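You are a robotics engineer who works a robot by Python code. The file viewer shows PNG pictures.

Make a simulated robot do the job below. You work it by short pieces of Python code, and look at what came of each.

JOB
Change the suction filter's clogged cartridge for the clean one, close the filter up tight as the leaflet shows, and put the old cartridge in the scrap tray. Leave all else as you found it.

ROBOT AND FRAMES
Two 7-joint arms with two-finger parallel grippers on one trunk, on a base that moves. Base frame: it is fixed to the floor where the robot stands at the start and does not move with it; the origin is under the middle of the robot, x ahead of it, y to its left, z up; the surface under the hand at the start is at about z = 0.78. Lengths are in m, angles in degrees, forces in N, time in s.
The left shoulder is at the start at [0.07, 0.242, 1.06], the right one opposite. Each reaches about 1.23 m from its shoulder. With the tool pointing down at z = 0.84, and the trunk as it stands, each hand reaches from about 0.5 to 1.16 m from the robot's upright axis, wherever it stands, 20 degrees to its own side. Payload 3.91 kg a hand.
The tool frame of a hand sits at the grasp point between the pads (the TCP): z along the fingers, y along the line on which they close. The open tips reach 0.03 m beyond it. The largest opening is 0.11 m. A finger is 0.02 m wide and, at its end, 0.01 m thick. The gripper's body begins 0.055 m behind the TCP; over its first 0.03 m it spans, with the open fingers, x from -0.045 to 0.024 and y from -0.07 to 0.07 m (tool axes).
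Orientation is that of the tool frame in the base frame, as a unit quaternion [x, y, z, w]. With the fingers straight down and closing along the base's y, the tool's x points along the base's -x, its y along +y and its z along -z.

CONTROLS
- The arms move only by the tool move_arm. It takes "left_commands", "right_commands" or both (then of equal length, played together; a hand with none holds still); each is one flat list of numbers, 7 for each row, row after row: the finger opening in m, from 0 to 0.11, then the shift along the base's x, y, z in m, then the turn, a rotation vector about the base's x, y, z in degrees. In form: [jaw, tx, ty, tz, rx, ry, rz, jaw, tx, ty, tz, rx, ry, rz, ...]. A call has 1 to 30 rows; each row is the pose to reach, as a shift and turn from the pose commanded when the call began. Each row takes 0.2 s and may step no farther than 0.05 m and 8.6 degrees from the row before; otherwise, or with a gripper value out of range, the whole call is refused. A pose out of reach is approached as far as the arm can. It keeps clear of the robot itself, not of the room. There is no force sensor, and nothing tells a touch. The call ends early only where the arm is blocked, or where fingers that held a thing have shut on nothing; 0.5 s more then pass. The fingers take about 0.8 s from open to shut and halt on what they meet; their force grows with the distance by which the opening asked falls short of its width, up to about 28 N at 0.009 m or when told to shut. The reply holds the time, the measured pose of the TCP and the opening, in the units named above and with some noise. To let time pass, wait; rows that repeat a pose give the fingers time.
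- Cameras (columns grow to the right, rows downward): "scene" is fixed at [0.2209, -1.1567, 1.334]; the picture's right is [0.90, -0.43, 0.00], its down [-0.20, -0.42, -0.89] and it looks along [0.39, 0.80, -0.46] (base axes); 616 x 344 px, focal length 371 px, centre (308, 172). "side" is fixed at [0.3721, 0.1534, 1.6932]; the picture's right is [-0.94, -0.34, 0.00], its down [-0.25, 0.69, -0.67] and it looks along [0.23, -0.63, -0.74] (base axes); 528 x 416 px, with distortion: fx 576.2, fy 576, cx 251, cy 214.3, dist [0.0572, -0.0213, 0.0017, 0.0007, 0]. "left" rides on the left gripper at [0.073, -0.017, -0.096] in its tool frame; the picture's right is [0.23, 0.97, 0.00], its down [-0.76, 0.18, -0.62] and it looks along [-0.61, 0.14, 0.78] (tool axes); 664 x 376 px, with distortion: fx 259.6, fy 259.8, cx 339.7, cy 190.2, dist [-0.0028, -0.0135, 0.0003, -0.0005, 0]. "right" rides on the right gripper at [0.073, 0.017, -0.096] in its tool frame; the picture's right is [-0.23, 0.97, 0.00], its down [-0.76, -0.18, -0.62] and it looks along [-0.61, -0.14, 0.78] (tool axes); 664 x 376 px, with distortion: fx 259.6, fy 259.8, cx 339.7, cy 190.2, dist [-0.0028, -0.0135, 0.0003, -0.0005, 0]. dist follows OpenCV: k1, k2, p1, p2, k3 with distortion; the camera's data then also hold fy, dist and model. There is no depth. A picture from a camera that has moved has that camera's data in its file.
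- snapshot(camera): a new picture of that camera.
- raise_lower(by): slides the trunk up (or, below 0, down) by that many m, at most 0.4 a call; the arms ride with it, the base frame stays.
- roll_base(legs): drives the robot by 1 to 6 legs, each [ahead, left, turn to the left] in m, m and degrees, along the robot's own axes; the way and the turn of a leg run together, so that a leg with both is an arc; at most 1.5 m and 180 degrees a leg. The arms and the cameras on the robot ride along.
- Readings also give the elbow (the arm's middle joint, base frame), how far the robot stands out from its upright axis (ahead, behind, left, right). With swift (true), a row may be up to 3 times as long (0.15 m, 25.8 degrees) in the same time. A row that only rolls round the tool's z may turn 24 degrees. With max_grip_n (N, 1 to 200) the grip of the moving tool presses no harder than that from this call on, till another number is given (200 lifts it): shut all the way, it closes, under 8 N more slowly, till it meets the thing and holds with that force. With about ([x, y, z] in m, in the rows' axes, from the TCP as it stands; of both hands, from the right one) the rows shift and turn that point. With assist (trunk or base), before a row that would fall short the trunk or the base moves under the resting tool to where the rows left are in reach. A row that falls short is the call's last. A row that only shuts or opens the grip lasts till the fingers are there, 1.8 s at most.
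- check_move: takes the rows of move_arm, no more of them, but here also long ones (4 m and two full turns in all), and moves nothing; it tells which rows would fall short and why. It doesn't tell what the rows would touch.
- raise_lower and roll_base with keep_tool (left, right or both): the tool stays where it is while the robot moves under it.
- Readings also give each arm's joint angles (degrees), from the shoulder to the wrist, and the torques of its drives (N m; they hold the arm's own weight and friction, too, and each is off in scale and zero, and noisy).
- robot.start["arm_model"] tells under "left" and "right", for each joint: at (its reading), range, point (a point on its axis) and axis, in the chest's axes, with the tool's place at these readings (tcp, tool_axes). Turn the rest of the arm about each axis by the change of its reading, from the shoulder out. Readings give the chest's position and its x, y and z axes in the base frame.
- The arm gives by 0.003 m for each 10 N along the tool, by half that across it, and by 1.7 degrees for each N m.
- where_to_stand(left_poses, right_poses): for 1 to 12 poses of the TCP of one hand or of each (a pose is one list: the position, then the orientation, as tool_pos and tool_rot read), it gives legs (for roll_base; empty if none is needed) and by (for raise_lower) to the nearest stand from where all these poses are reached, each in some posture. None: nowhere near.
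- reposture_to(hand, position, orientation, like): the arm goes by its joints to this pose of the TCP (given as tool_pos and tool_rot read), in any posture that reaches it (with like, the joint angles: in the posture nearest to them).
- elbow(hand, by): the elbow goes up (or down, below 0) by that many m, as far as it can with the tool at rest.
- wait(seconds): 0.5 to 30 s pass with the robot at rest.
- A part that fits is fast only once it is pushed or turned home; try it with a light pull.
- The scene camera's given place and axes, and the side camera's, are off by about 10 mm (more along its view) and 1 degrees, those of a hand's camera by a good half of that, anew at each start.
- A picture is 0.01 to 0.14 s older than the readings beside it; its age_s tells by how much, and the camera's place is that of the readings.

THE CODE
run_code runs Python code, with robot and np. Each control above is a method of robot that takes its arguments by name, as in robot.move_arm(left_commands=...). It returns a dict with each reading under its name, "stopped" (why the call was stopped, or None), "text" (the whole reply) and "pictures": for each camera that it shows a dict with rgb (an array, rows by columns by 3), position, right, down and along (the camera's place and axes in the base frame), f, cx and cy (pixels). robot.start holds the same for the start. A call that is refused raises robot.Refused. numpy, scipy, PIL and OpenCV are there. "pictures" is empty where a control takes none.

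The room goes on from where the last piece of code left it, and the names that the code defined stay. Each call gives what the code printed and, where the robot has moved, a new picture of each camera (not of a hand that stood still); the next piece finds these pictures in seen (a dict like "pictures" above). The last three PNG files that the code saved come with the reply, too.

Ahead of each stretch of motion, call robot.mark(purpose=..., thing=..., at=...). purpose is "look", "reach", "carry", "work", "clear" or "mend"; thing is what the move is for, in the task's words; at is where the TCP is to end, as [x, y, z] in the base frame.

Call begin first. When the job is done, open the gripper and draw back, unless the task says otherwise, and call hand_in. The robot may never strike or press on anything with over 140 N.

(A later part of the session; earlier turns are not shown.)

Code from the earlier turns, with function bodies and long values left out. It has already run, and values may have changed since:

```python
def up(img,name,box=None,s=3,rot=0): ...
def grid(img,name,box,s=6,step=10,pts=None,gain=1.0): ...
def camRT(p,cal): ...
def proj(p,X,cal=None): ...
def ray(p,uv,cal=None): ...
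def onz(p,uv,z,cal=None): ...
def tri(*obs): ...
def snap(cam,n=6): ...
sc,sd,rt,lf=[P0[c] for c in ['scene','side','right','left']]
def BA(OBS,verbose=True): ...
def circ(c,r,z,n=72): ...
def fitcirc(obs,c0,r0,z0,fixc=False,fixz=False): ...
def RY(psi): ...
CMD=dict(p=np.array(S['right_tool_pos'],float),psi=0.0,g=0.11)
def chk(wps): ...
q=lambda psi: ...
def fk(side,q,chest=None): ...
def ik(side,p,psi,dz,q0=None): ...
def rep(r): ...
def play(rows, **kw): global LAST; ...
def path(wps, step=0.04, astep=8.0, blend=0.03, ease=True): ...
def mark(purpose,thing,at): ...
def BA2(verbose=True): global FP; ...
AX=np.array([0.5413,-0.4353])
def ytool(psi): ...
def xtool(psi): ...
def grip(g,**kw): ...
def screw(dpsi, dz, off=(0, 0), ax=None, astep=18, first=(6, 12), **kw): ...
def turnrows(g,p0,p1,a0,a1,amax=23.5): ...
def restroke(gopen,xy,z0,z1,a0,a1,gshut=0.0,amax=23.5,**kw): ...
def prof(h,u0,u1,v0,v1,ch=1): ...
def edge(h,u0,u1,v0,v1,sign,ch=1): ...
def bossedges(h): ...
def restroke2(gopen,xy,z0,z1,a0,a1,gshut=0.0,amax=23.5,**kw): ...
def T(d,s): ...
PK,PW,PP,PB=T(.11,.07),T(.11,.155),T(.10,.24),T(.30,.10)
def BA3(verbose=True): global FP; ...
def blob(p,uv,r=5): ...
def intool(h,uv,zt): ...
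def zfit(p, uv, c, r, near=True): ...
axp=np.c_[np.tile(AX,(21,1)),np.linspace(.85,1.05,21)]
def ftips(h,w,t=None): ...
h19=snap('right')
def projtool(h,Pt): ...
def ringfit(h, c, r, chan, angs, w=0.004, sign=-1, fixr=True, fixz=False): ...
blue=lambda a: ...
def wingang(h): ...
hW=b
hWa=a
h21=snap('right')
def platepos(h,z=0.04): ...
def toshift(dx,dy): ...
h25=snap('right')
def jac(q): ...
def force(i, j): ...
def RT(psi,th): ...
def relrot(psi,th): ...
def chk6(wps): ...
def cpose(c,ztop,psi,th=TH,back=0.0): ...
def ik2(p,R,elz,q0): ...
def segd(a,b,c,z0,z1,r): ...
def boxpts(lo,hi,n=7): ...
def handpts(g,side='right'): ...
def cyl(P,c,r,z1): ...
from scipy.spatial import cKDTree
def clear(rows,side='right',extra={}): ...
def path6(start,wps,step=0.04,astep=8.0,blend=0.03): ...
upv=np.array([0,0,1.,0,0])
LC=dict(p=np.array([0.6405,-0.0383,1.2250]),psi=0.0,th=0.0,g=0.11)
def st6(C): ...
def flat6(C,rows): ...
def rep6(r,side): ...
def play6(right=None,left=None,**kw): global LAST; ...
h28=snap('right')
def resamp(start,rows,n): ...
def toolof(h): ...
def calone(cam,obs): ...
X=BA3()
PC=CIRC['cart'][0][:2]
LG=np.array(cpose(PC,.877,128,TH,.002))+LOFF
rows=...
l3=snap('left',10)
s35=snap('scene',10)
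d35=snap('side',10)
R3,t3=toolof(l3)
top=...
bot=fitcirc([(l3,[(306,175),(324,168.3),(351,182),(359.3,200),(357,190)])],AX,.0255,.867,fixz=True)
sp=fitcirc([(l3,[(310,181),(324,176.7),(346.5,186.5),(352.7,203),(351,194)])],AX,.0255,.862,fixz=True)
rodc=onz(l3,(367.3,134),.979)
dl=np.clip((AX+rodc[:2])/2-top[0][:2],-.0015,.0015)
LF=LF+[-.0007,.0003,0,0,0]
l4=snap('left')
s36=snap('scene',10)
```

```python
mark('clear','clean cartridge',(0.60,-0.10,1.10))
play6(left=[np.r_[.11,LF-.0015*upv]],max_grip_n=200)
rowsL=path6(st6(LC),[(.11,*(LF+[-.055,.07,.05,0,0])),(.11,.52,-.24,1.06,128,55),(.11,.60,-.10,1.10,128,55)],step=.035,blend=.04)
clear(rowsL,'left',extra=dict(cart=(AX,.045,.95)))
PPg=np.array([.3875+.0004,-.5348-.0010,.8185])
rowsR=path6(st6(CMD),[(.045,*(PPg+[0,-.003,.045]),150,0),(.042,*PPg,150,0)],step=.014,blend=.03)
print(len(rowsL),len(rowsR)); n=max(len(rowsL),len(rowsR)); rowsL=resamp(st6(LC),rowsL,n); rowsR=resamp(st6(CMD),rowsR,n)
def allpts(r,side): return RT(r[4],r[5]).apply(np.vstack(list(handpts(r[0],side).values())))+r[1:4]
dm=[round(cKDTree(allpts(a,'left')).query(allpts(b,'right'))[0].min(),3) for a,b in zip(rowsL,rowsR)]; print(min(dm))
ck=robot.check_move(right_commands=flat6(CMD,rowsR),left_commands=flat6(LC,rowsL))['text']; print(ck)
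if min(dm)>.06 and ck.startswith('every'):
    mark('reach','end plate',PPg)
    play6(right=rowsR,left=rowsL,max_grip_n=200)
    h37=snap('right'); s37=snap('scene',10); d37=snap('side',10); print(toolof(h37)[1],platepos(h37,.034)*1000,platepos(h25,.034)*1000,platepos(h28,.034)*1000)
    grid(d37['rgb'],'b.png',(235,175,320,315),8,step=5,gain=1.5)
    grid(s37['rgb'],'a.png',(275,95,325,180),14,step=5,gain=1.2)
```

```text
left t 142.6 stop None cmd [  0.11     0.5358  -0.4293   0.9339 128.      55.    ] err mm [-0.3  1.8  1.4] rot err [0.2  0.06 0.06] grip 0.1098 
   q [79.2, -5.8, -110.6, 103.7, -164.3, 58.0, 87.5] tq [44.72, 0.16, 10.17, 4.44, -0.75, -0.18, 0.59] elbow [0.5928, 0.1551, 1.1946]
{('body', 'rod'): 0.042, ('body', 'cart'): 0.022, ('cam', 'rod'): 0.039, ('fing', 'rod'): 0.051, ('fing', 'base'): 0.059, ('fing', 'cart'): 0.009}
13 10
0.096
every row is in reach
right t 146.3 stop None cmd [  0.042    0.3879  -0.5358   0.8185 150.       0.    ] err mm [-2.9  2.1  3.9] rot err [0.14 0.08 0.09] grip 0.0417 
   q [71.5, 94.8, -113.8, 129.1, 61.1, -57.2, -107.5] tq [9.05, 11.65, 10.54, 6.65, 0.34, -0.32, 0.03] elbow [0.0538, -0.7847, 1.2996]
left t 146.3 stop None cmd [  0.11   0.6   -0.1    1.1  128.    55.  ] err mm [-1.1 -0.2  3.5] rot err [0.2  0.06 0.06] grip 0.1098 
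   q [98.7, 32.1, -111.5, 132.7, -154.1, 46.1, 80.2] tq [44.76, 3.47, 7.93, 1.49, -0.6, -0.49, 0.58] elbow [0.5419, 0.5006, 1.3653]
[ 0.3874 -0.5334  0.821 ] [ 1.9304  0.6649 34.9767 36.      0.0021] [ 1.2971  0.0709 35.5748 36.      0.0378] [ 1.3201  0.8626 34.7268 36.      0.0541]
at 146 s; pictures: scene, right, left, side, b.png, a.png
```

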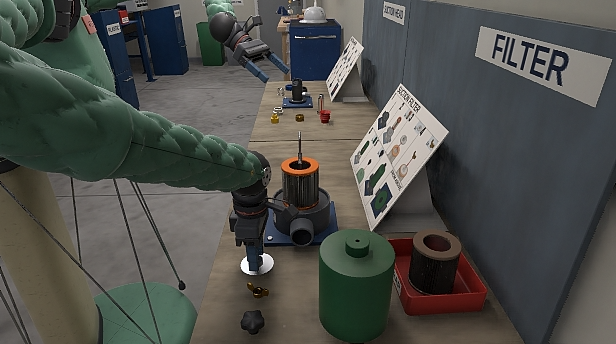

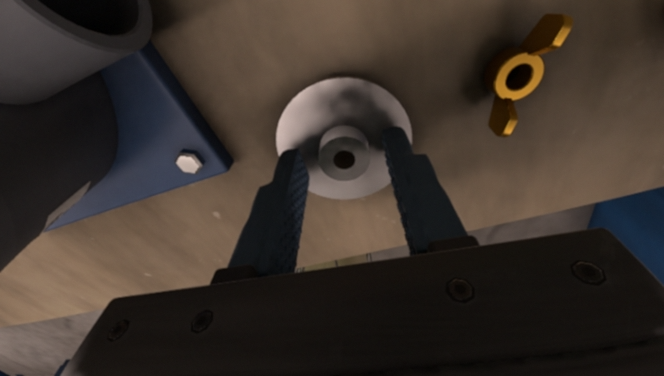

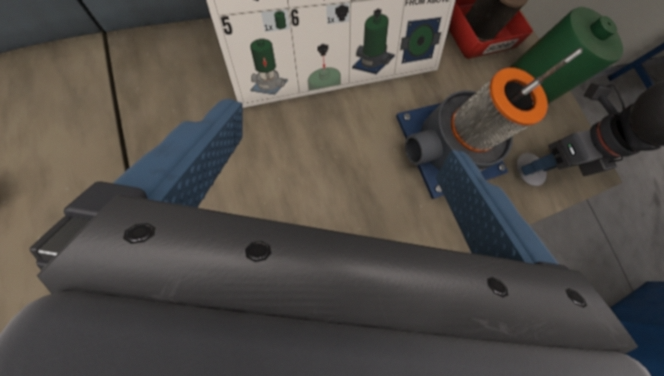

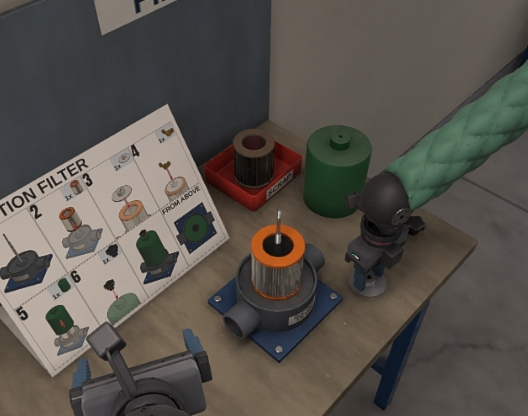

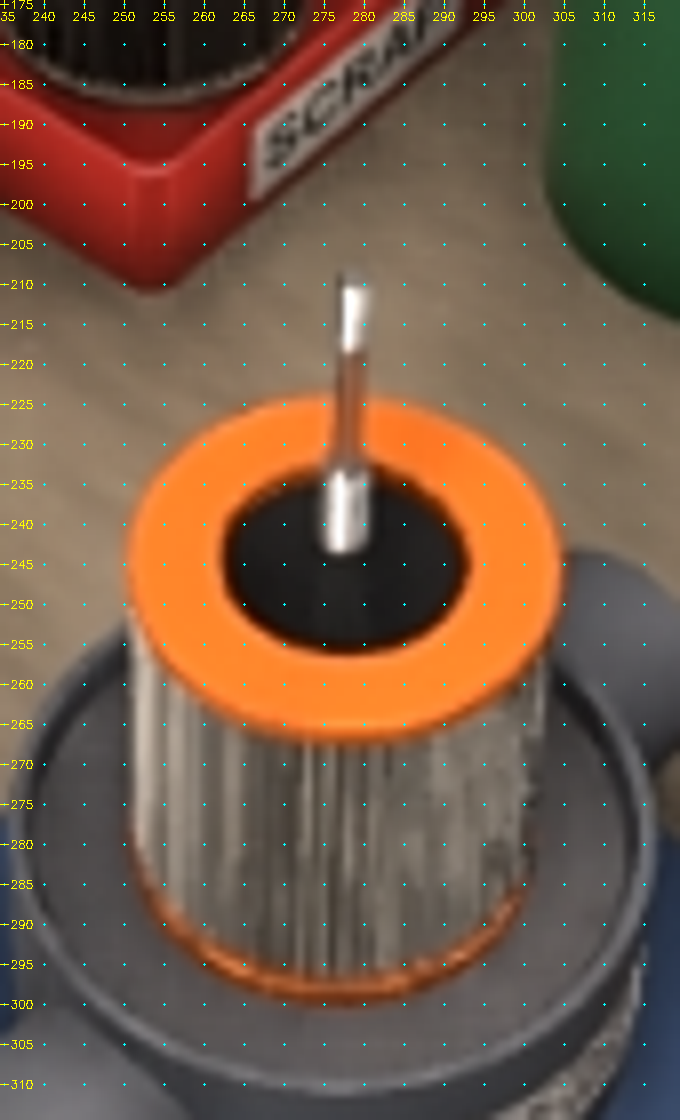

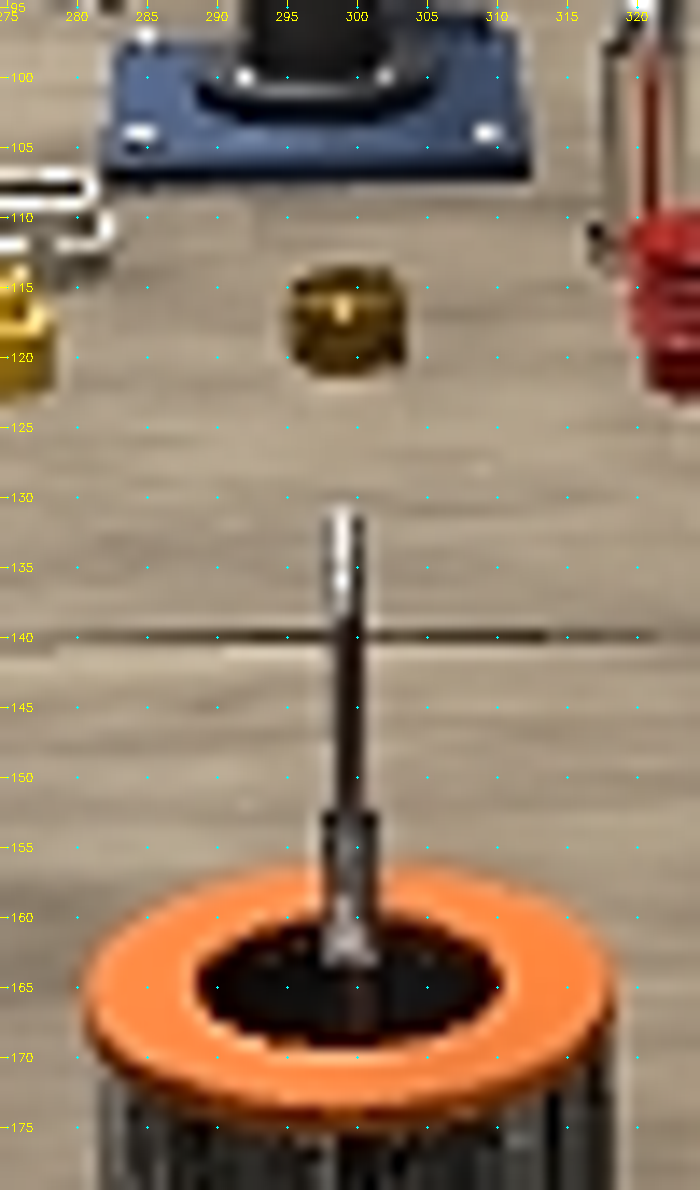

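```python
grip(0.0); h38=snap('right'); ph=platepos(h38,.034); print(ph*1000)
PX=AX-toshift(ph[0]-.0003,ph[1])+[0.0003,-0.0012]
mark('carry','end plate: onto the clean cartridge',(*PX,0.988))
play(path([(0,*PP,0.99,150),(0,*(AX+0.6*(PP-AX)),1.115,150),(0,*PX,1.12,150),(0,*PX,1.085,150)],step=.04,blend=.06)+[(0,*PX,1.079,150)])
h39=snap('right',10); s39=snap('scene',10); d39=snap('side',10); t39=toolof(h39)[1]; print(t39, t39[:2]+toshift(ph[0],ph[1]))
zz=t39[2]-ph[2]
grid(h39['rgb'],'a.png',(230,0,460,210),5,pts=proj(h39,np.vstack([circ(AX,.045,.949),circ(AX,.026,.949),np.array(list(X.values()))])),gain=1.3)
grid(s39['rgb'],'b.png',(275,110,325,150),20,step=5,pts=proj(sc,circ(AX,.036,zz)),gain=1.2)
grid(d39['rgb'],'c.png',(250,180,310,235),16,step=5,pts=proj(sd,circ(AX,.036,zz)),gain=1.5)
```

```text
t 147.0 stop None cmd [ 0.3879 -0.5358  0.8185] 150.0 err mm [-2.5  1.9  4.2] rot err [ 0.14  0.08 -0.02] grip 0.0246 
   q [71.5, 94.8, -113.7, 129.0, 61.4, -57.3, -107.6] tq [8.05, 12.4, 10.0, 5.97, 0.26, -0.14, -0.12]
[ 1.6368  0.0459 35.1552 36.      0.0368]
t 150.1 stop None cmd [ 0.5405 -0.4358  1.079 ] 150.0 err mm [-2.  -0.1  4.2] rot err [0.28 0.16 0.09] grip 0.0246 
   q [86.4, 83.5, -90.1, 131.2, 87.1, -87.2, -102.4] tq [23.5, 3.72, 14.15, 0.54, -0.04, -0.57, 0.08]
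[ 0.5394 -0.4348  1.0816] [ 0.5407 -0.4356]
at 150 s; pictures: scene, right, side, a.png, b.png, c.png
```

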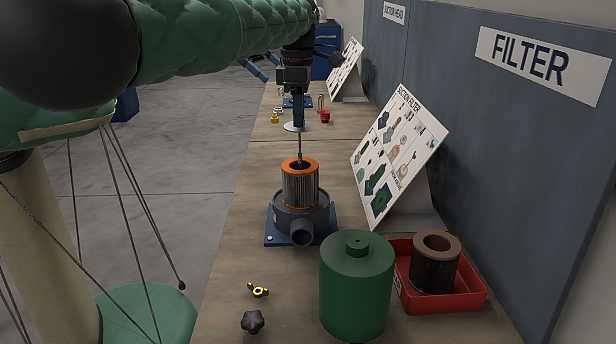

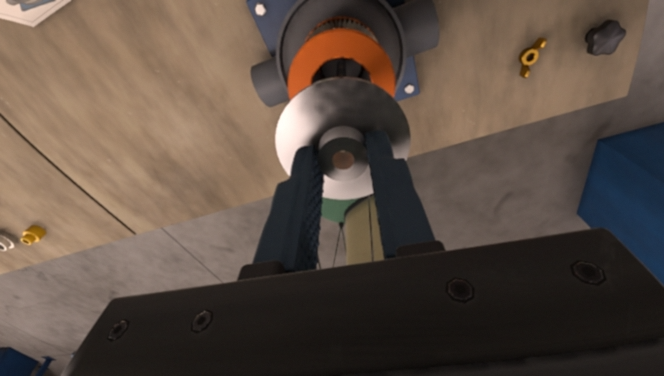

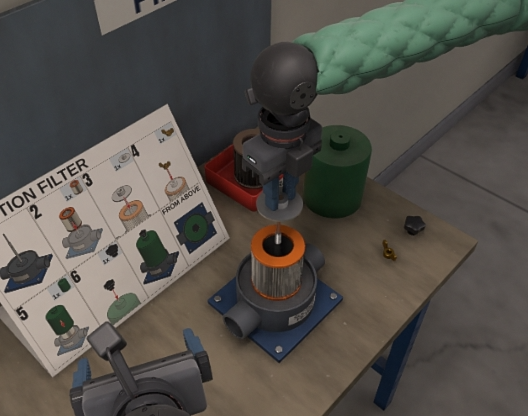

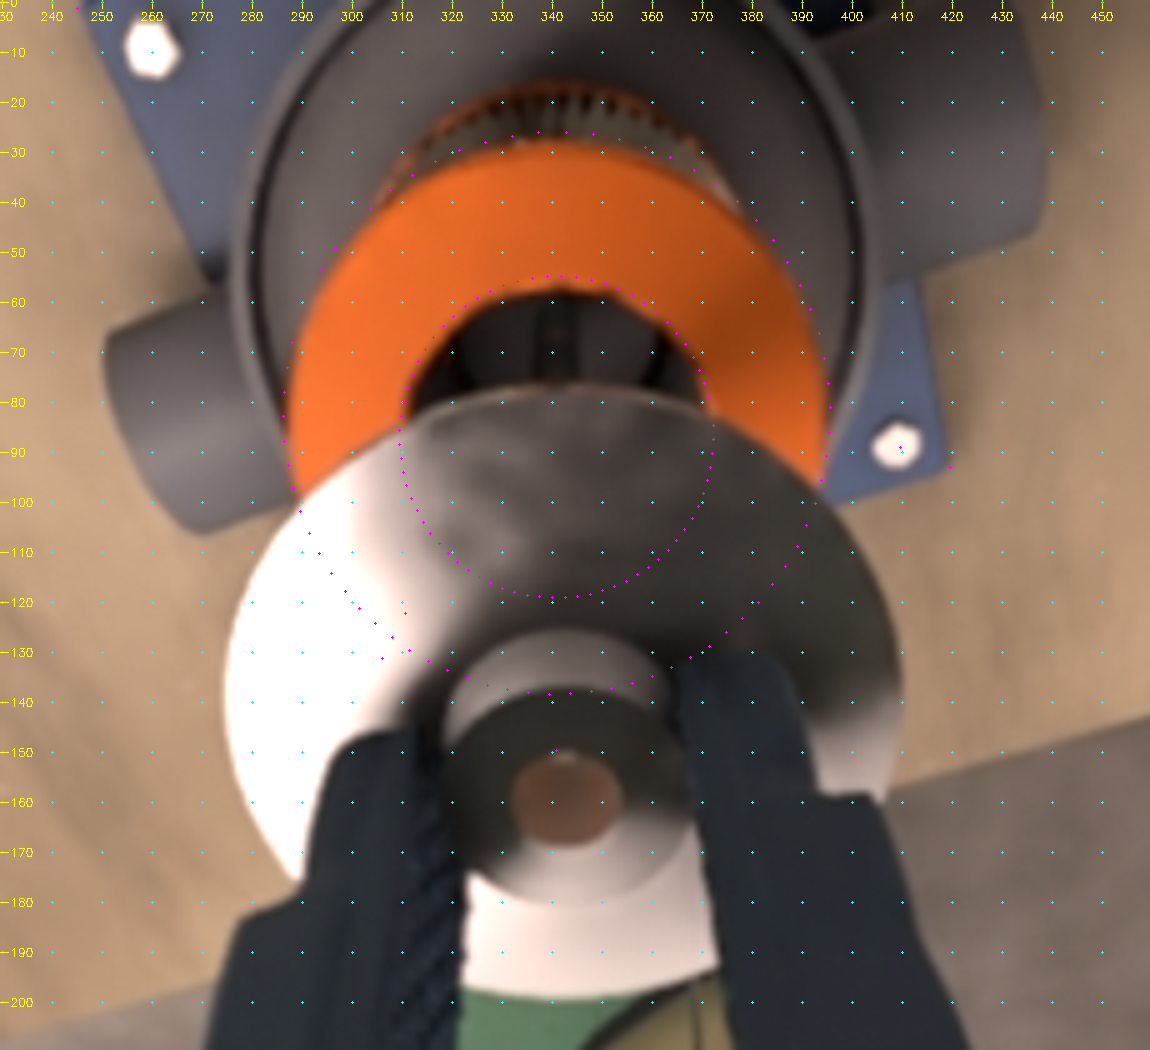

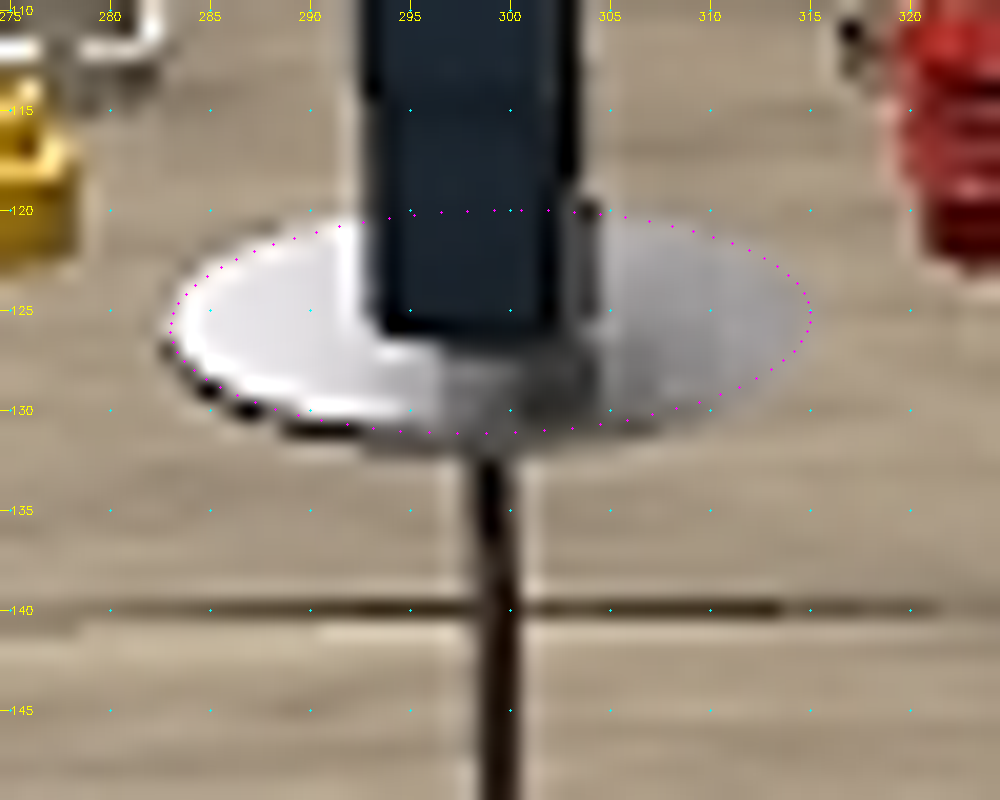

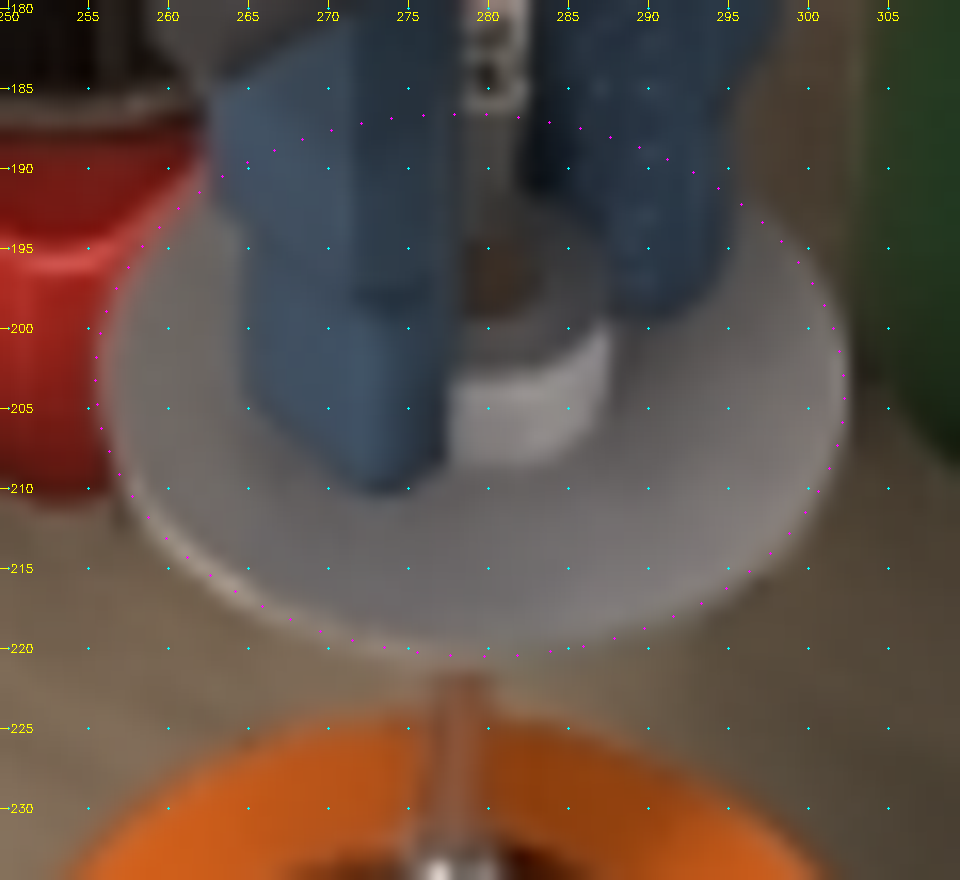

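```python
PX=PX+[.0003,0]
play([(0,*PX,z,150) for z in (1.074,1.066,1.052,1.036,1.025,1.0215)])
h40=snap('right',10); t40=toolof(h40)[1]; print(t40)
ph=platepos(h40,.035); print(ph*1000)
def axpts(h,c): return projtool(h,np.vstack([np.c_[np.full(13,c[0]),np.full(13,c[1]),np.linspace(-.03,.03,13)],circ(c,.003,toolof(h)[1][2]-1.0335,16)]))
grid(h40['rgb'],'a.png',(305,120,385,225),11,step=5,pts=axpts(h40,ph),gain=1.8)
```

```text
t 151.6 stop None cmd [ 0.5408 -0.4358  1.0215] 150.0 err mm [-1.7  0.9  2.9] rot err [0.28 0.16 0.09] grip 0.0246 
   q [81.3, 82.9, -92.3, 130.2, 81.9, -82.1, -102.1] tq [23.49, 5.48, 14.65, 1.83, 0.12, -0.19, 0.11]
[ 0.5401 -0.436   1.0248]
[ 2.1394  0.5242 34.4051 36.      0.131 ]
at 152 s; pictures: scene, right, side, a.png
```

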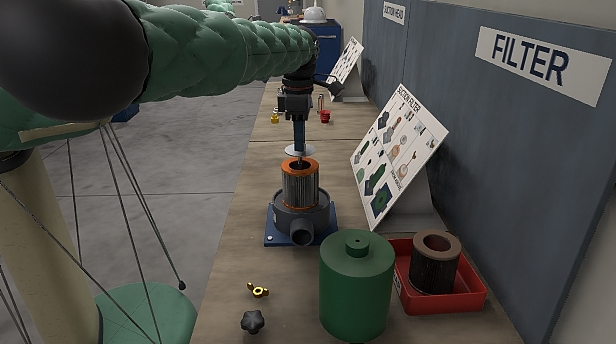

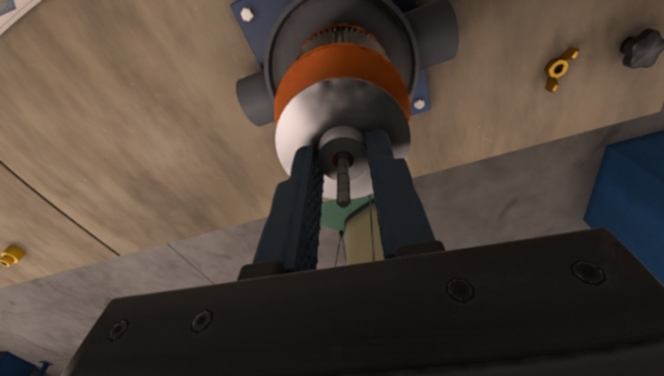

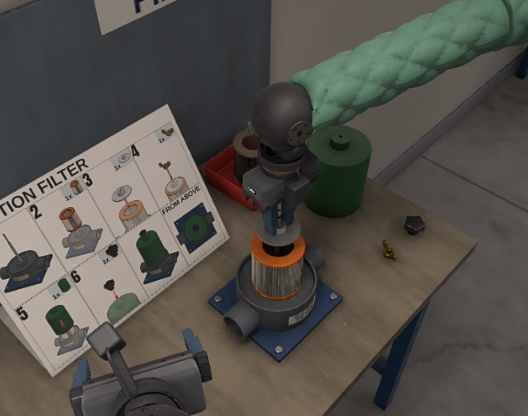

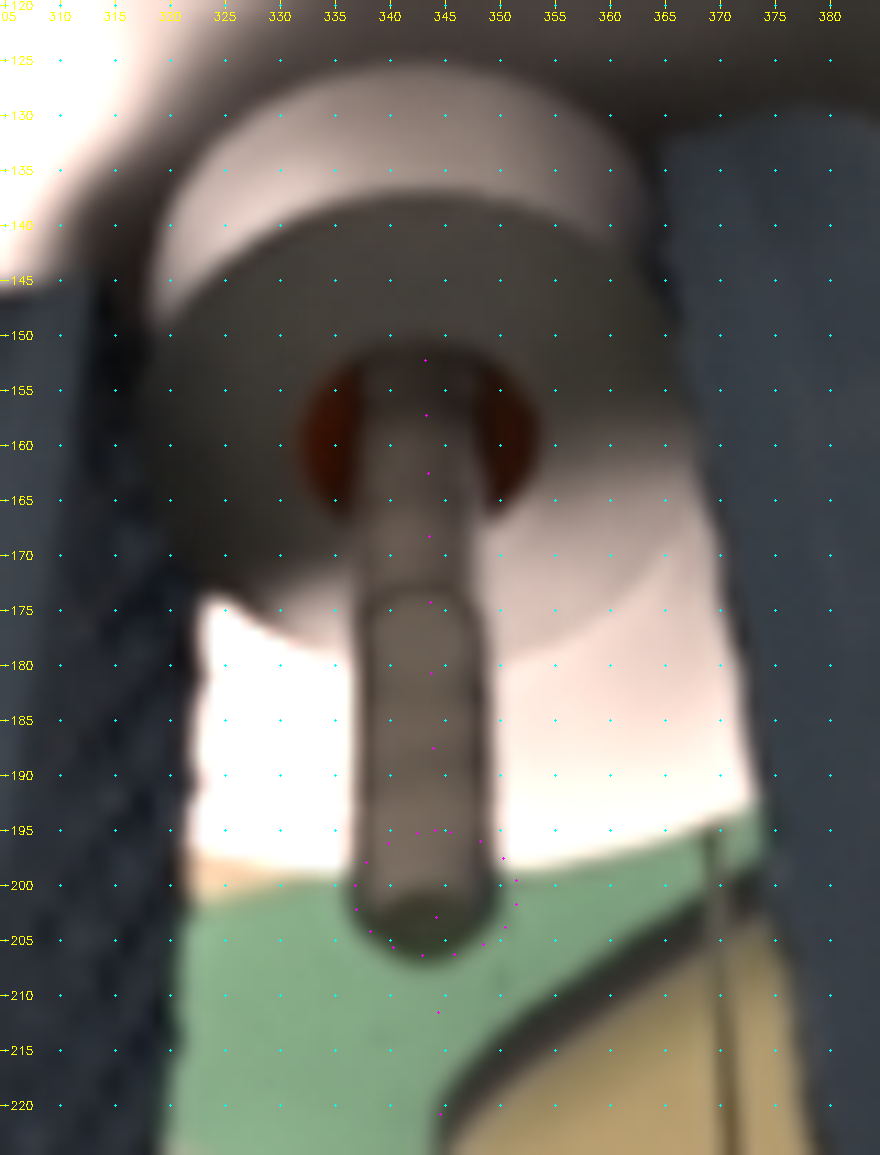

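```python
def zerr(): 
    h=snap('right',4); return h,((toolof(h)[1][2]+LAST['right_tool_pos'][2])/2-CMD['p'][2])*1000
play([(0,*PX,z,150) for z in (1.018,1.0135)]); h,e=zerr(); F=force(-1,-2)[0]; print(e,F)
if e<5 and F[2]>-8:
    play([(0,*PX,z,150) for z in (1.006,0.997,0.991,0.987,0.9845)]); h41,e=zerr(); print(e,force(-1,-2))
    s41=snap('scene',10); d41=snap('side',10)
    grid(h41['rgb'],'a.png',(260,60,430,280),4,gain=1.3)
    grid(s41['rgb'],'c.png',(275,115,325,180),16,step=5,gain=1.2)
```

```text
t 152.5 stop None cmd [ 0.5408 -0.4358  1.0135] 150.0 err mm [-1.6  0.1  2.3] rot err [0.17 0.19 0.09] grip 0.0246 
   q [80.6, 82.7, -92.6, 130.0, 81.2, -81.4, -102.1] tq [22.62, 5.82, 13.64, 3.13, 0.2, -0.32, 0.12]
2.5938243563263796 [-1.5  0.3 -1. ]
t 153.8 stop None cmd [ 0.5408 -0.4358  0.9845] 150.0 err mm [-1.2  2.2  3.1] rot err [0.14 0.08 0.09] grip 0.0246 
   q [78.2, 82.0, -93.6, 129.3, 78.7, -79.0, -101.6] tq [24.05, 7.39, 13.86, 3.02, 0.03, -0.31, -0.08]
3.2008271835012314 (array([ 0.4, -0.8,  1.5]), array([ 0.6 ,  1.16, -0.54,  0.23, -0.01,  0.07, -0.2 ]))
at 154 s; pictures: scene, right, side, a.png, c.png
```

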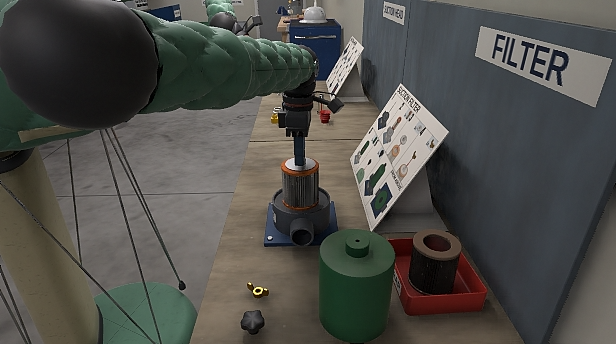

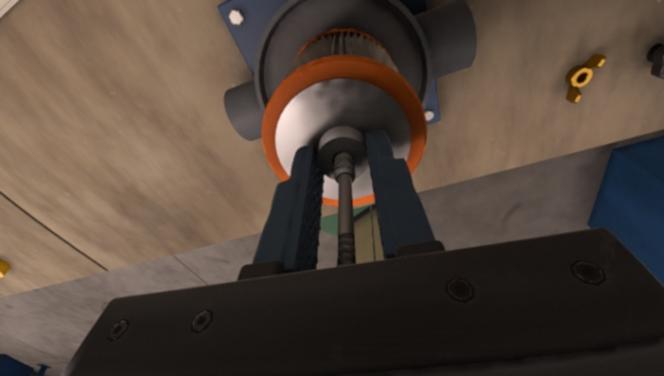

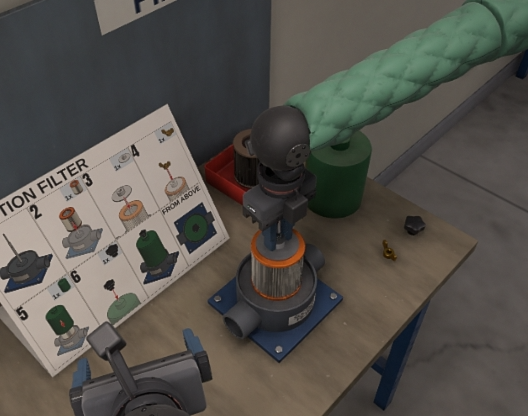

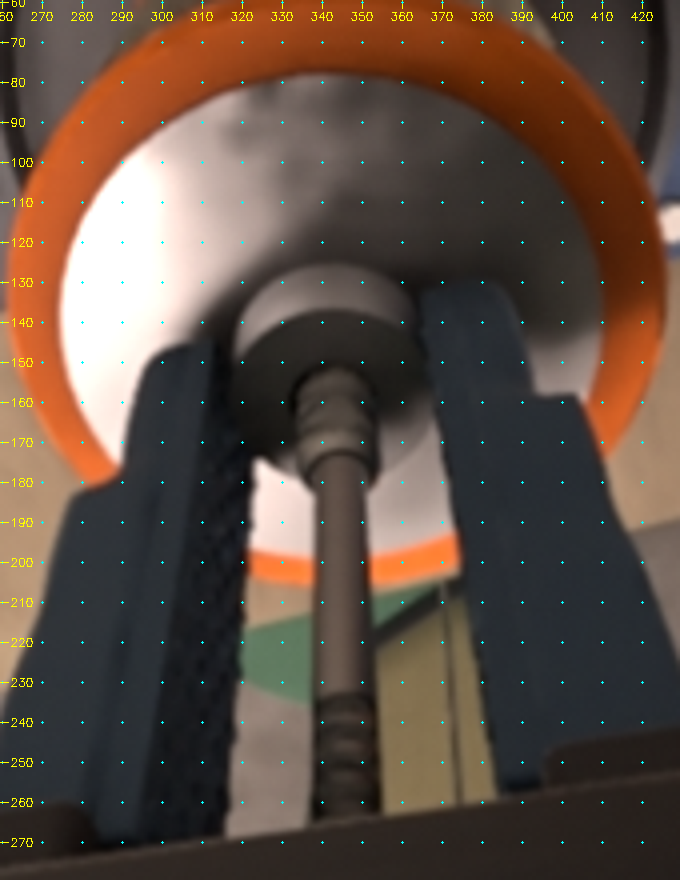

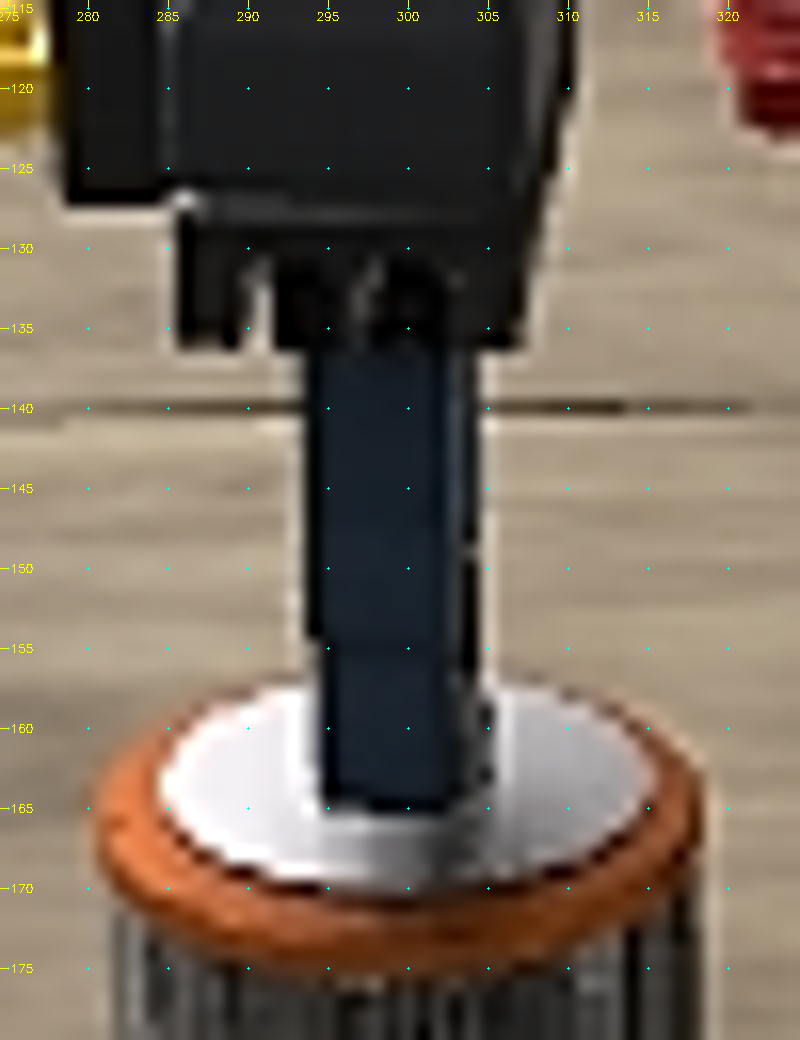

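```python
play([(0,*PX,.983,150)]); print(force(-1,-2))
mark('clear','end plate',(*PX,1.1))
grip(0.042)
WG=np.array([.3623,-.6166,.8105])
mark('reach','wing nut',WG)
play(path([(0.042,*PX,1.125,149),(0.04,*(AX+0.6*(PW-AX)),1.09,137),(0.04,*PW,0.93,126),(0.04,*PW,.82,125)],step=.045,blend=.04)+[(0.04,*WG,125)])
h42=snap('right'); s42=snap('scene',10); d42=snap('side',10); print(toolof(h42)[1])
grid(h42['rgb'],'a.png',(270,60,420,270),4,gain=1.8)
grid(s42['rgb'],'c.png',(275,125,325,180),16,step=5,gain=1.1)
grid(d42['rgb'],'b.png',(235,195,320,315),8,step=5,gain=1.5)
```

```text
t 154.3 stop None cmd [ 0.5408 -0.4358  0.983 ] 150.0 err mm [-1.3  2.1  4.5] rot err [0.14 0.08 0.09] grip 0.0246 
   q [78.1, 82.0, -93.6, 129.2, 78.6, -78.9, -101.7] tq [18.29, 7.33, 10.86, 3.61, 0.56, -0.51, 0.05]
(array([-2.7,  1. , -7.4]), array([-1.47,  0.24,  1.01, -0.07,  0.02,  0.01,  0.13]))
t 155.1 stop None cmd [ 0.5408 -0.4358  0.983 ] 150.0 err mm [-1.5  1.2  2.2] rot err [0.25 0.05 0.09] grip 0.0418 
   q [78.0, 82.0, -93.7, 129.2, 78.5, -78.8, -101.7] tq [24.85, 7.86, 14.1, 3.37, 0.24, -0.45, -0.01]
t 158.7 stop None cmd [ 0.3623 -0.6166  0.8105] 125.0 err mm [0.3 3.4 2.5] rot err [ 0.3  -0.16 -0.03] grip 0.0418 
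   q [73.0, 101.0, -115.8, 123.9, 65.6, -53.2, -94.6] tq [4.25, 11.2, 11.21, 4.6, 0.23, -0.45, 0.02]
[ 0.3625 -0.6129  0.813 ]
at 159 s; pictures: scene, right, side, a.png, c.png, b.png
```

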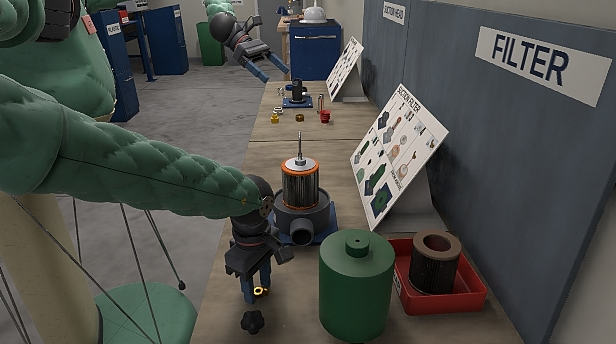

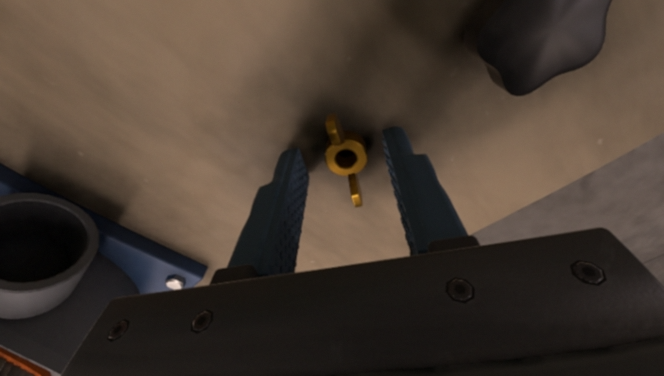

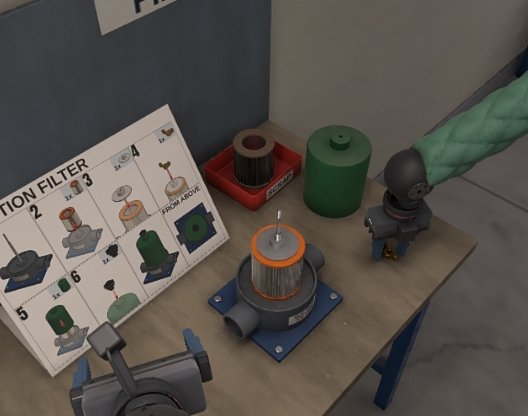

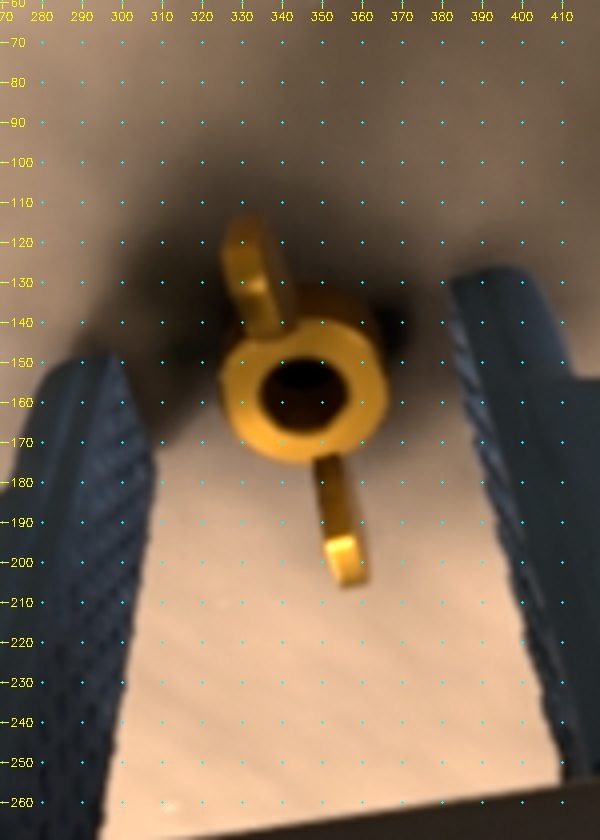

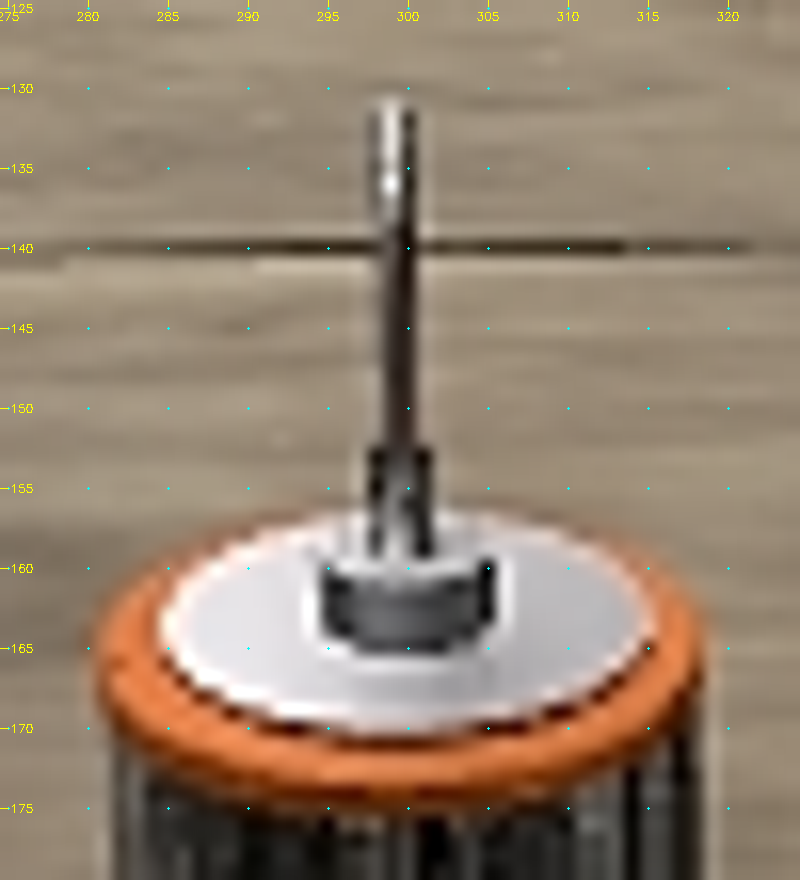

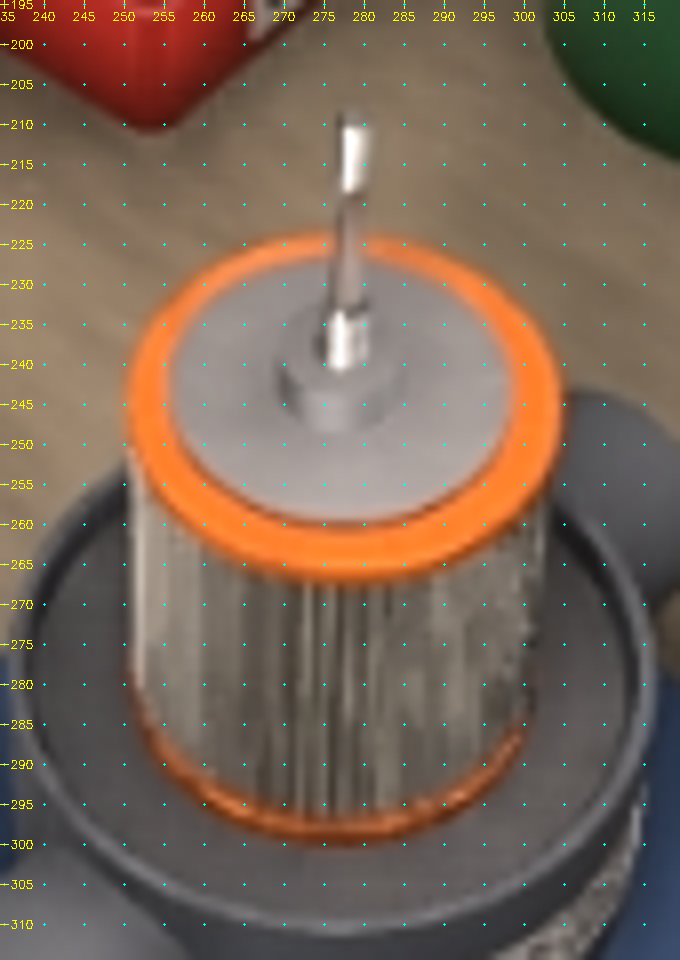

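```python
d=intool(h42,(345.5,158.3),.022)-intool(h21,(343,160.3),.022); print(d)
p=CMD['p'][:2]+toshift(d[0],d[1])
play([(0.034,*p,WG[2],125),(0,*p,WG[2],125)])
h43=snap('right')
def nuthole(h): return ringfit(h,(0,0,.022),.0055,lambda a:a[...,0],np.arange(0,360,15),w=.003,sign=1,fixr=False,fixz=True)
n43,n21=nuthole(h43),nuthole(h21); print(n43*1000,n21*1000)
dn=n43[:2]-n21[:2]
WX2=np.array([0.5420,-0.4363])-dn[0]*xtool(210)-dn[1]*ytool(210); print(WX2)
assert np.linalg.norm(dn)<.002
mark('carry','wing nut: onto the stud',(*WX2,1.003))
play(path([(0,*PW,0.95,130),(0,*(AX+0.6*(PW-AX)),1.11,172),(0,*WX2,1.115,208),(0,*WX2,1.076,210)],step=.045,blend=.05)+[(0,*WX2,1.070,210)])
h44=snap('right',10); s44=snap('scene',10); d44=snap('side',10); l44=snap('left',10); t44=toolof(h44)[1]; print(t44)
pf=ringfit(h44,(0,0,t44[2]-.953),.036,lambda a:a[...,2]/(a[...,0]+10),np.arange(-100,101,8),w=.005,fixz=True,fixr=False); print(pf*1000,'ref',platepos(hW,.053)*1000)
grid(h44['rgb'],'a.png',(270,30,420,230),5,gain=1.5,pts=proj(h44,np.vstack([axp,circ(AX,.036,.953)])))
grid(s44['rgb'],'b.png',(280,112,320,150),20,step=5,pts=proj(sc,circ(AX,.01,t44[2]-.034,24)),gain=1.4)
grid(d44['rgb'],'c.png',(255,180,305,230),16,step=5,pts=proj(sd,circ(AX,.01,t44[2]-.034,24)),gain=1.5)
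```

```text
[0.0008 0.0015 0.    ]
t 159.6 stop None cmd [ 0.3616 -0.6181  0.8105] 125.0 err mm [1.4 1.7 2.7] rot err [-0.05  0.15  0.08] grip 0.0199 
   q [72.9, 101.0, -115.6, 123.8, 65.6, -53.8, -94.7] tq [3.19, 11.39, 11.28, 5.12, 0.05, -0.34, 0.19]
[ 2.3191  0.1928 22.      5.6074  0.1179] [ 1.2022  0.5661 22.      4.8386  0.2327]
[ 0.5412 -0.4372]
t 163.3 stop None cmd [ 0.5412 -0.4372  1.07  ] 210.0 err mm [-0.3  2.6  2.8] rot err [ 0.03 -0.11  0.13] grip 0.0199 
   q [81.6, 83.4, -86.8, 131.0, 85.4, -86.6, -162.3] tq [24.65, 5.44, 14.03, 0.31, 0.2, -0.39, 0.02]
[ 0.5403 -0.4358  1.0726]
[  1.707   -0.968  119.6061  35.9517   0.1201] ref [ 0.708   0.1377 53.239  36.      0.0503]
at 163 s; pictures: scene, right, side, a.png, b.png, c.png
```

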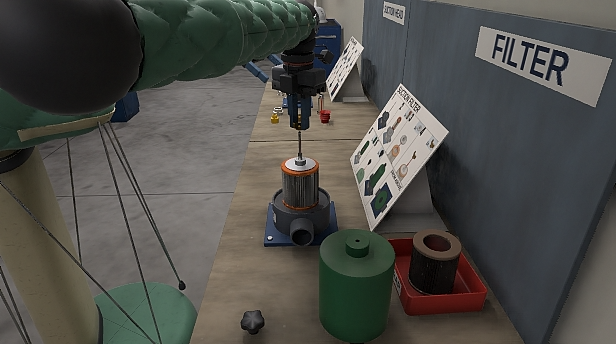

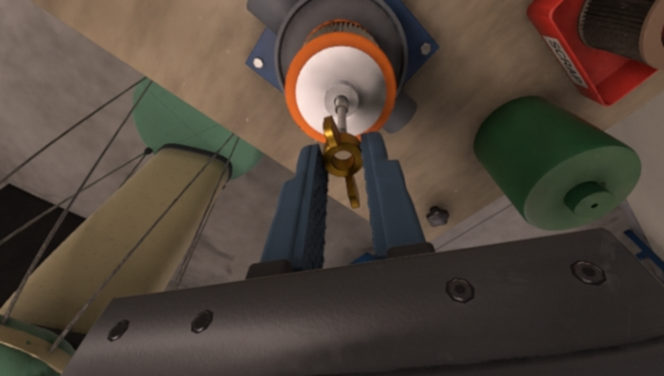

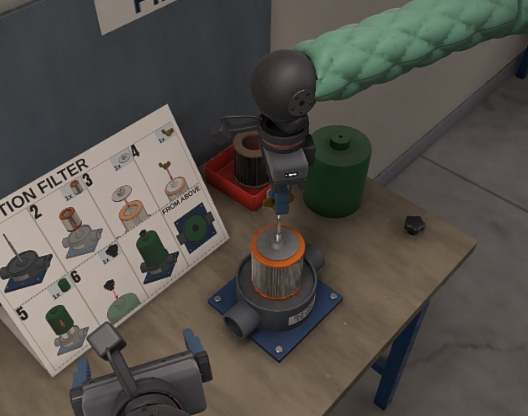

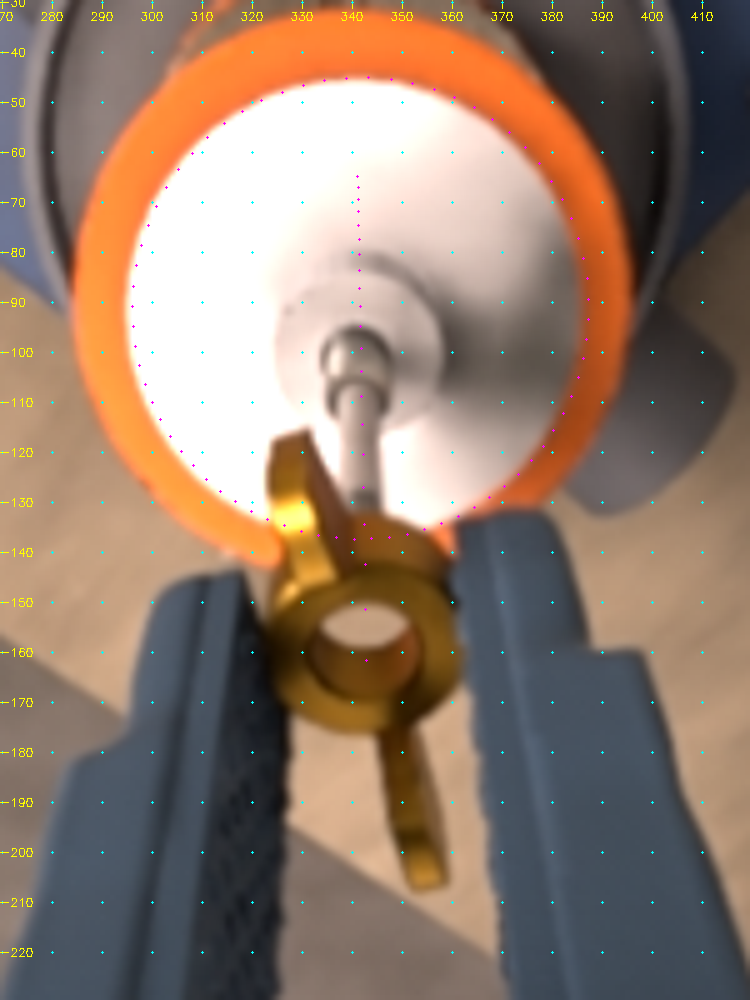

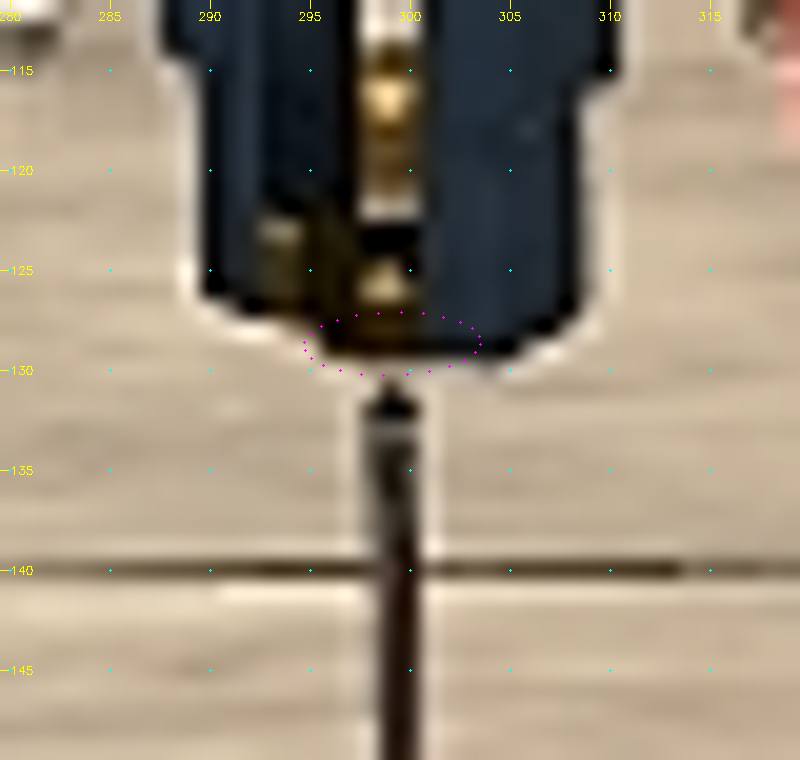

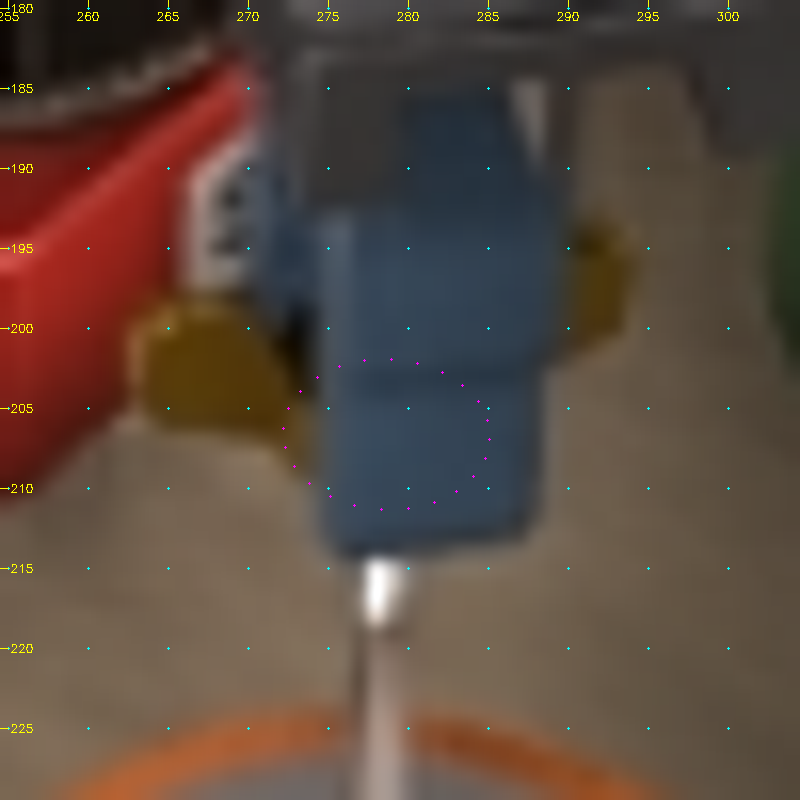

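```python
WX2=WX2+toshift(0.0002,-0.0008)
play([(0,*WX2,z,210) for z in (1.066,1.058,1.044,1.028,1.017,1.0125)])
def platepos2(h,z): return ringfit(h,(0,0,z),.036,lambda a:a[...,2],np.arange(-66,67,6),w=.005)
h45=snap('right',10); print(toolof(h45)[1],platepos2(h45,.062)*1000,'refs',platepos2(hW,.053)*1000,platepos2(hWa,.05)*1000,platepos2(h19,.044)*1000)
grid(h45['rgb'],'a.png',(305,105,385,245),8,step=5,gain=1.8)
grid(hW['rgb'],'b.png',(305,105,385,245),8,step=5,gain=1.8)
```

```text
t 164.9 stop None cmd [ 0.541  -0.4364  1.0125] 210.0 err mm [-0.7  0.7  3.3] rot err [-0.   -0.    0.02] grip 0.0199 
   q [76.8, 82.7, -89.0, 130.0, 80.4, -81.6, -162.0] tq [23.9, 7.84, 14.31, 3.33, 0.13, -0.22, -0.11]
[ 0.5388 -0.4361  1.0157] [ 1.6198 -0.6193 62.3967 36.      0.0429] refs [ 0.708   0.1377 53.239  36.      0.0503] [ 1.6164  0.112  49.7553 36.      0.0749] [ 1.4647  0.0009 44.0314 36.      0.031 ]
at 165 s; pictures: scene, right, side, a.png, b.png
```

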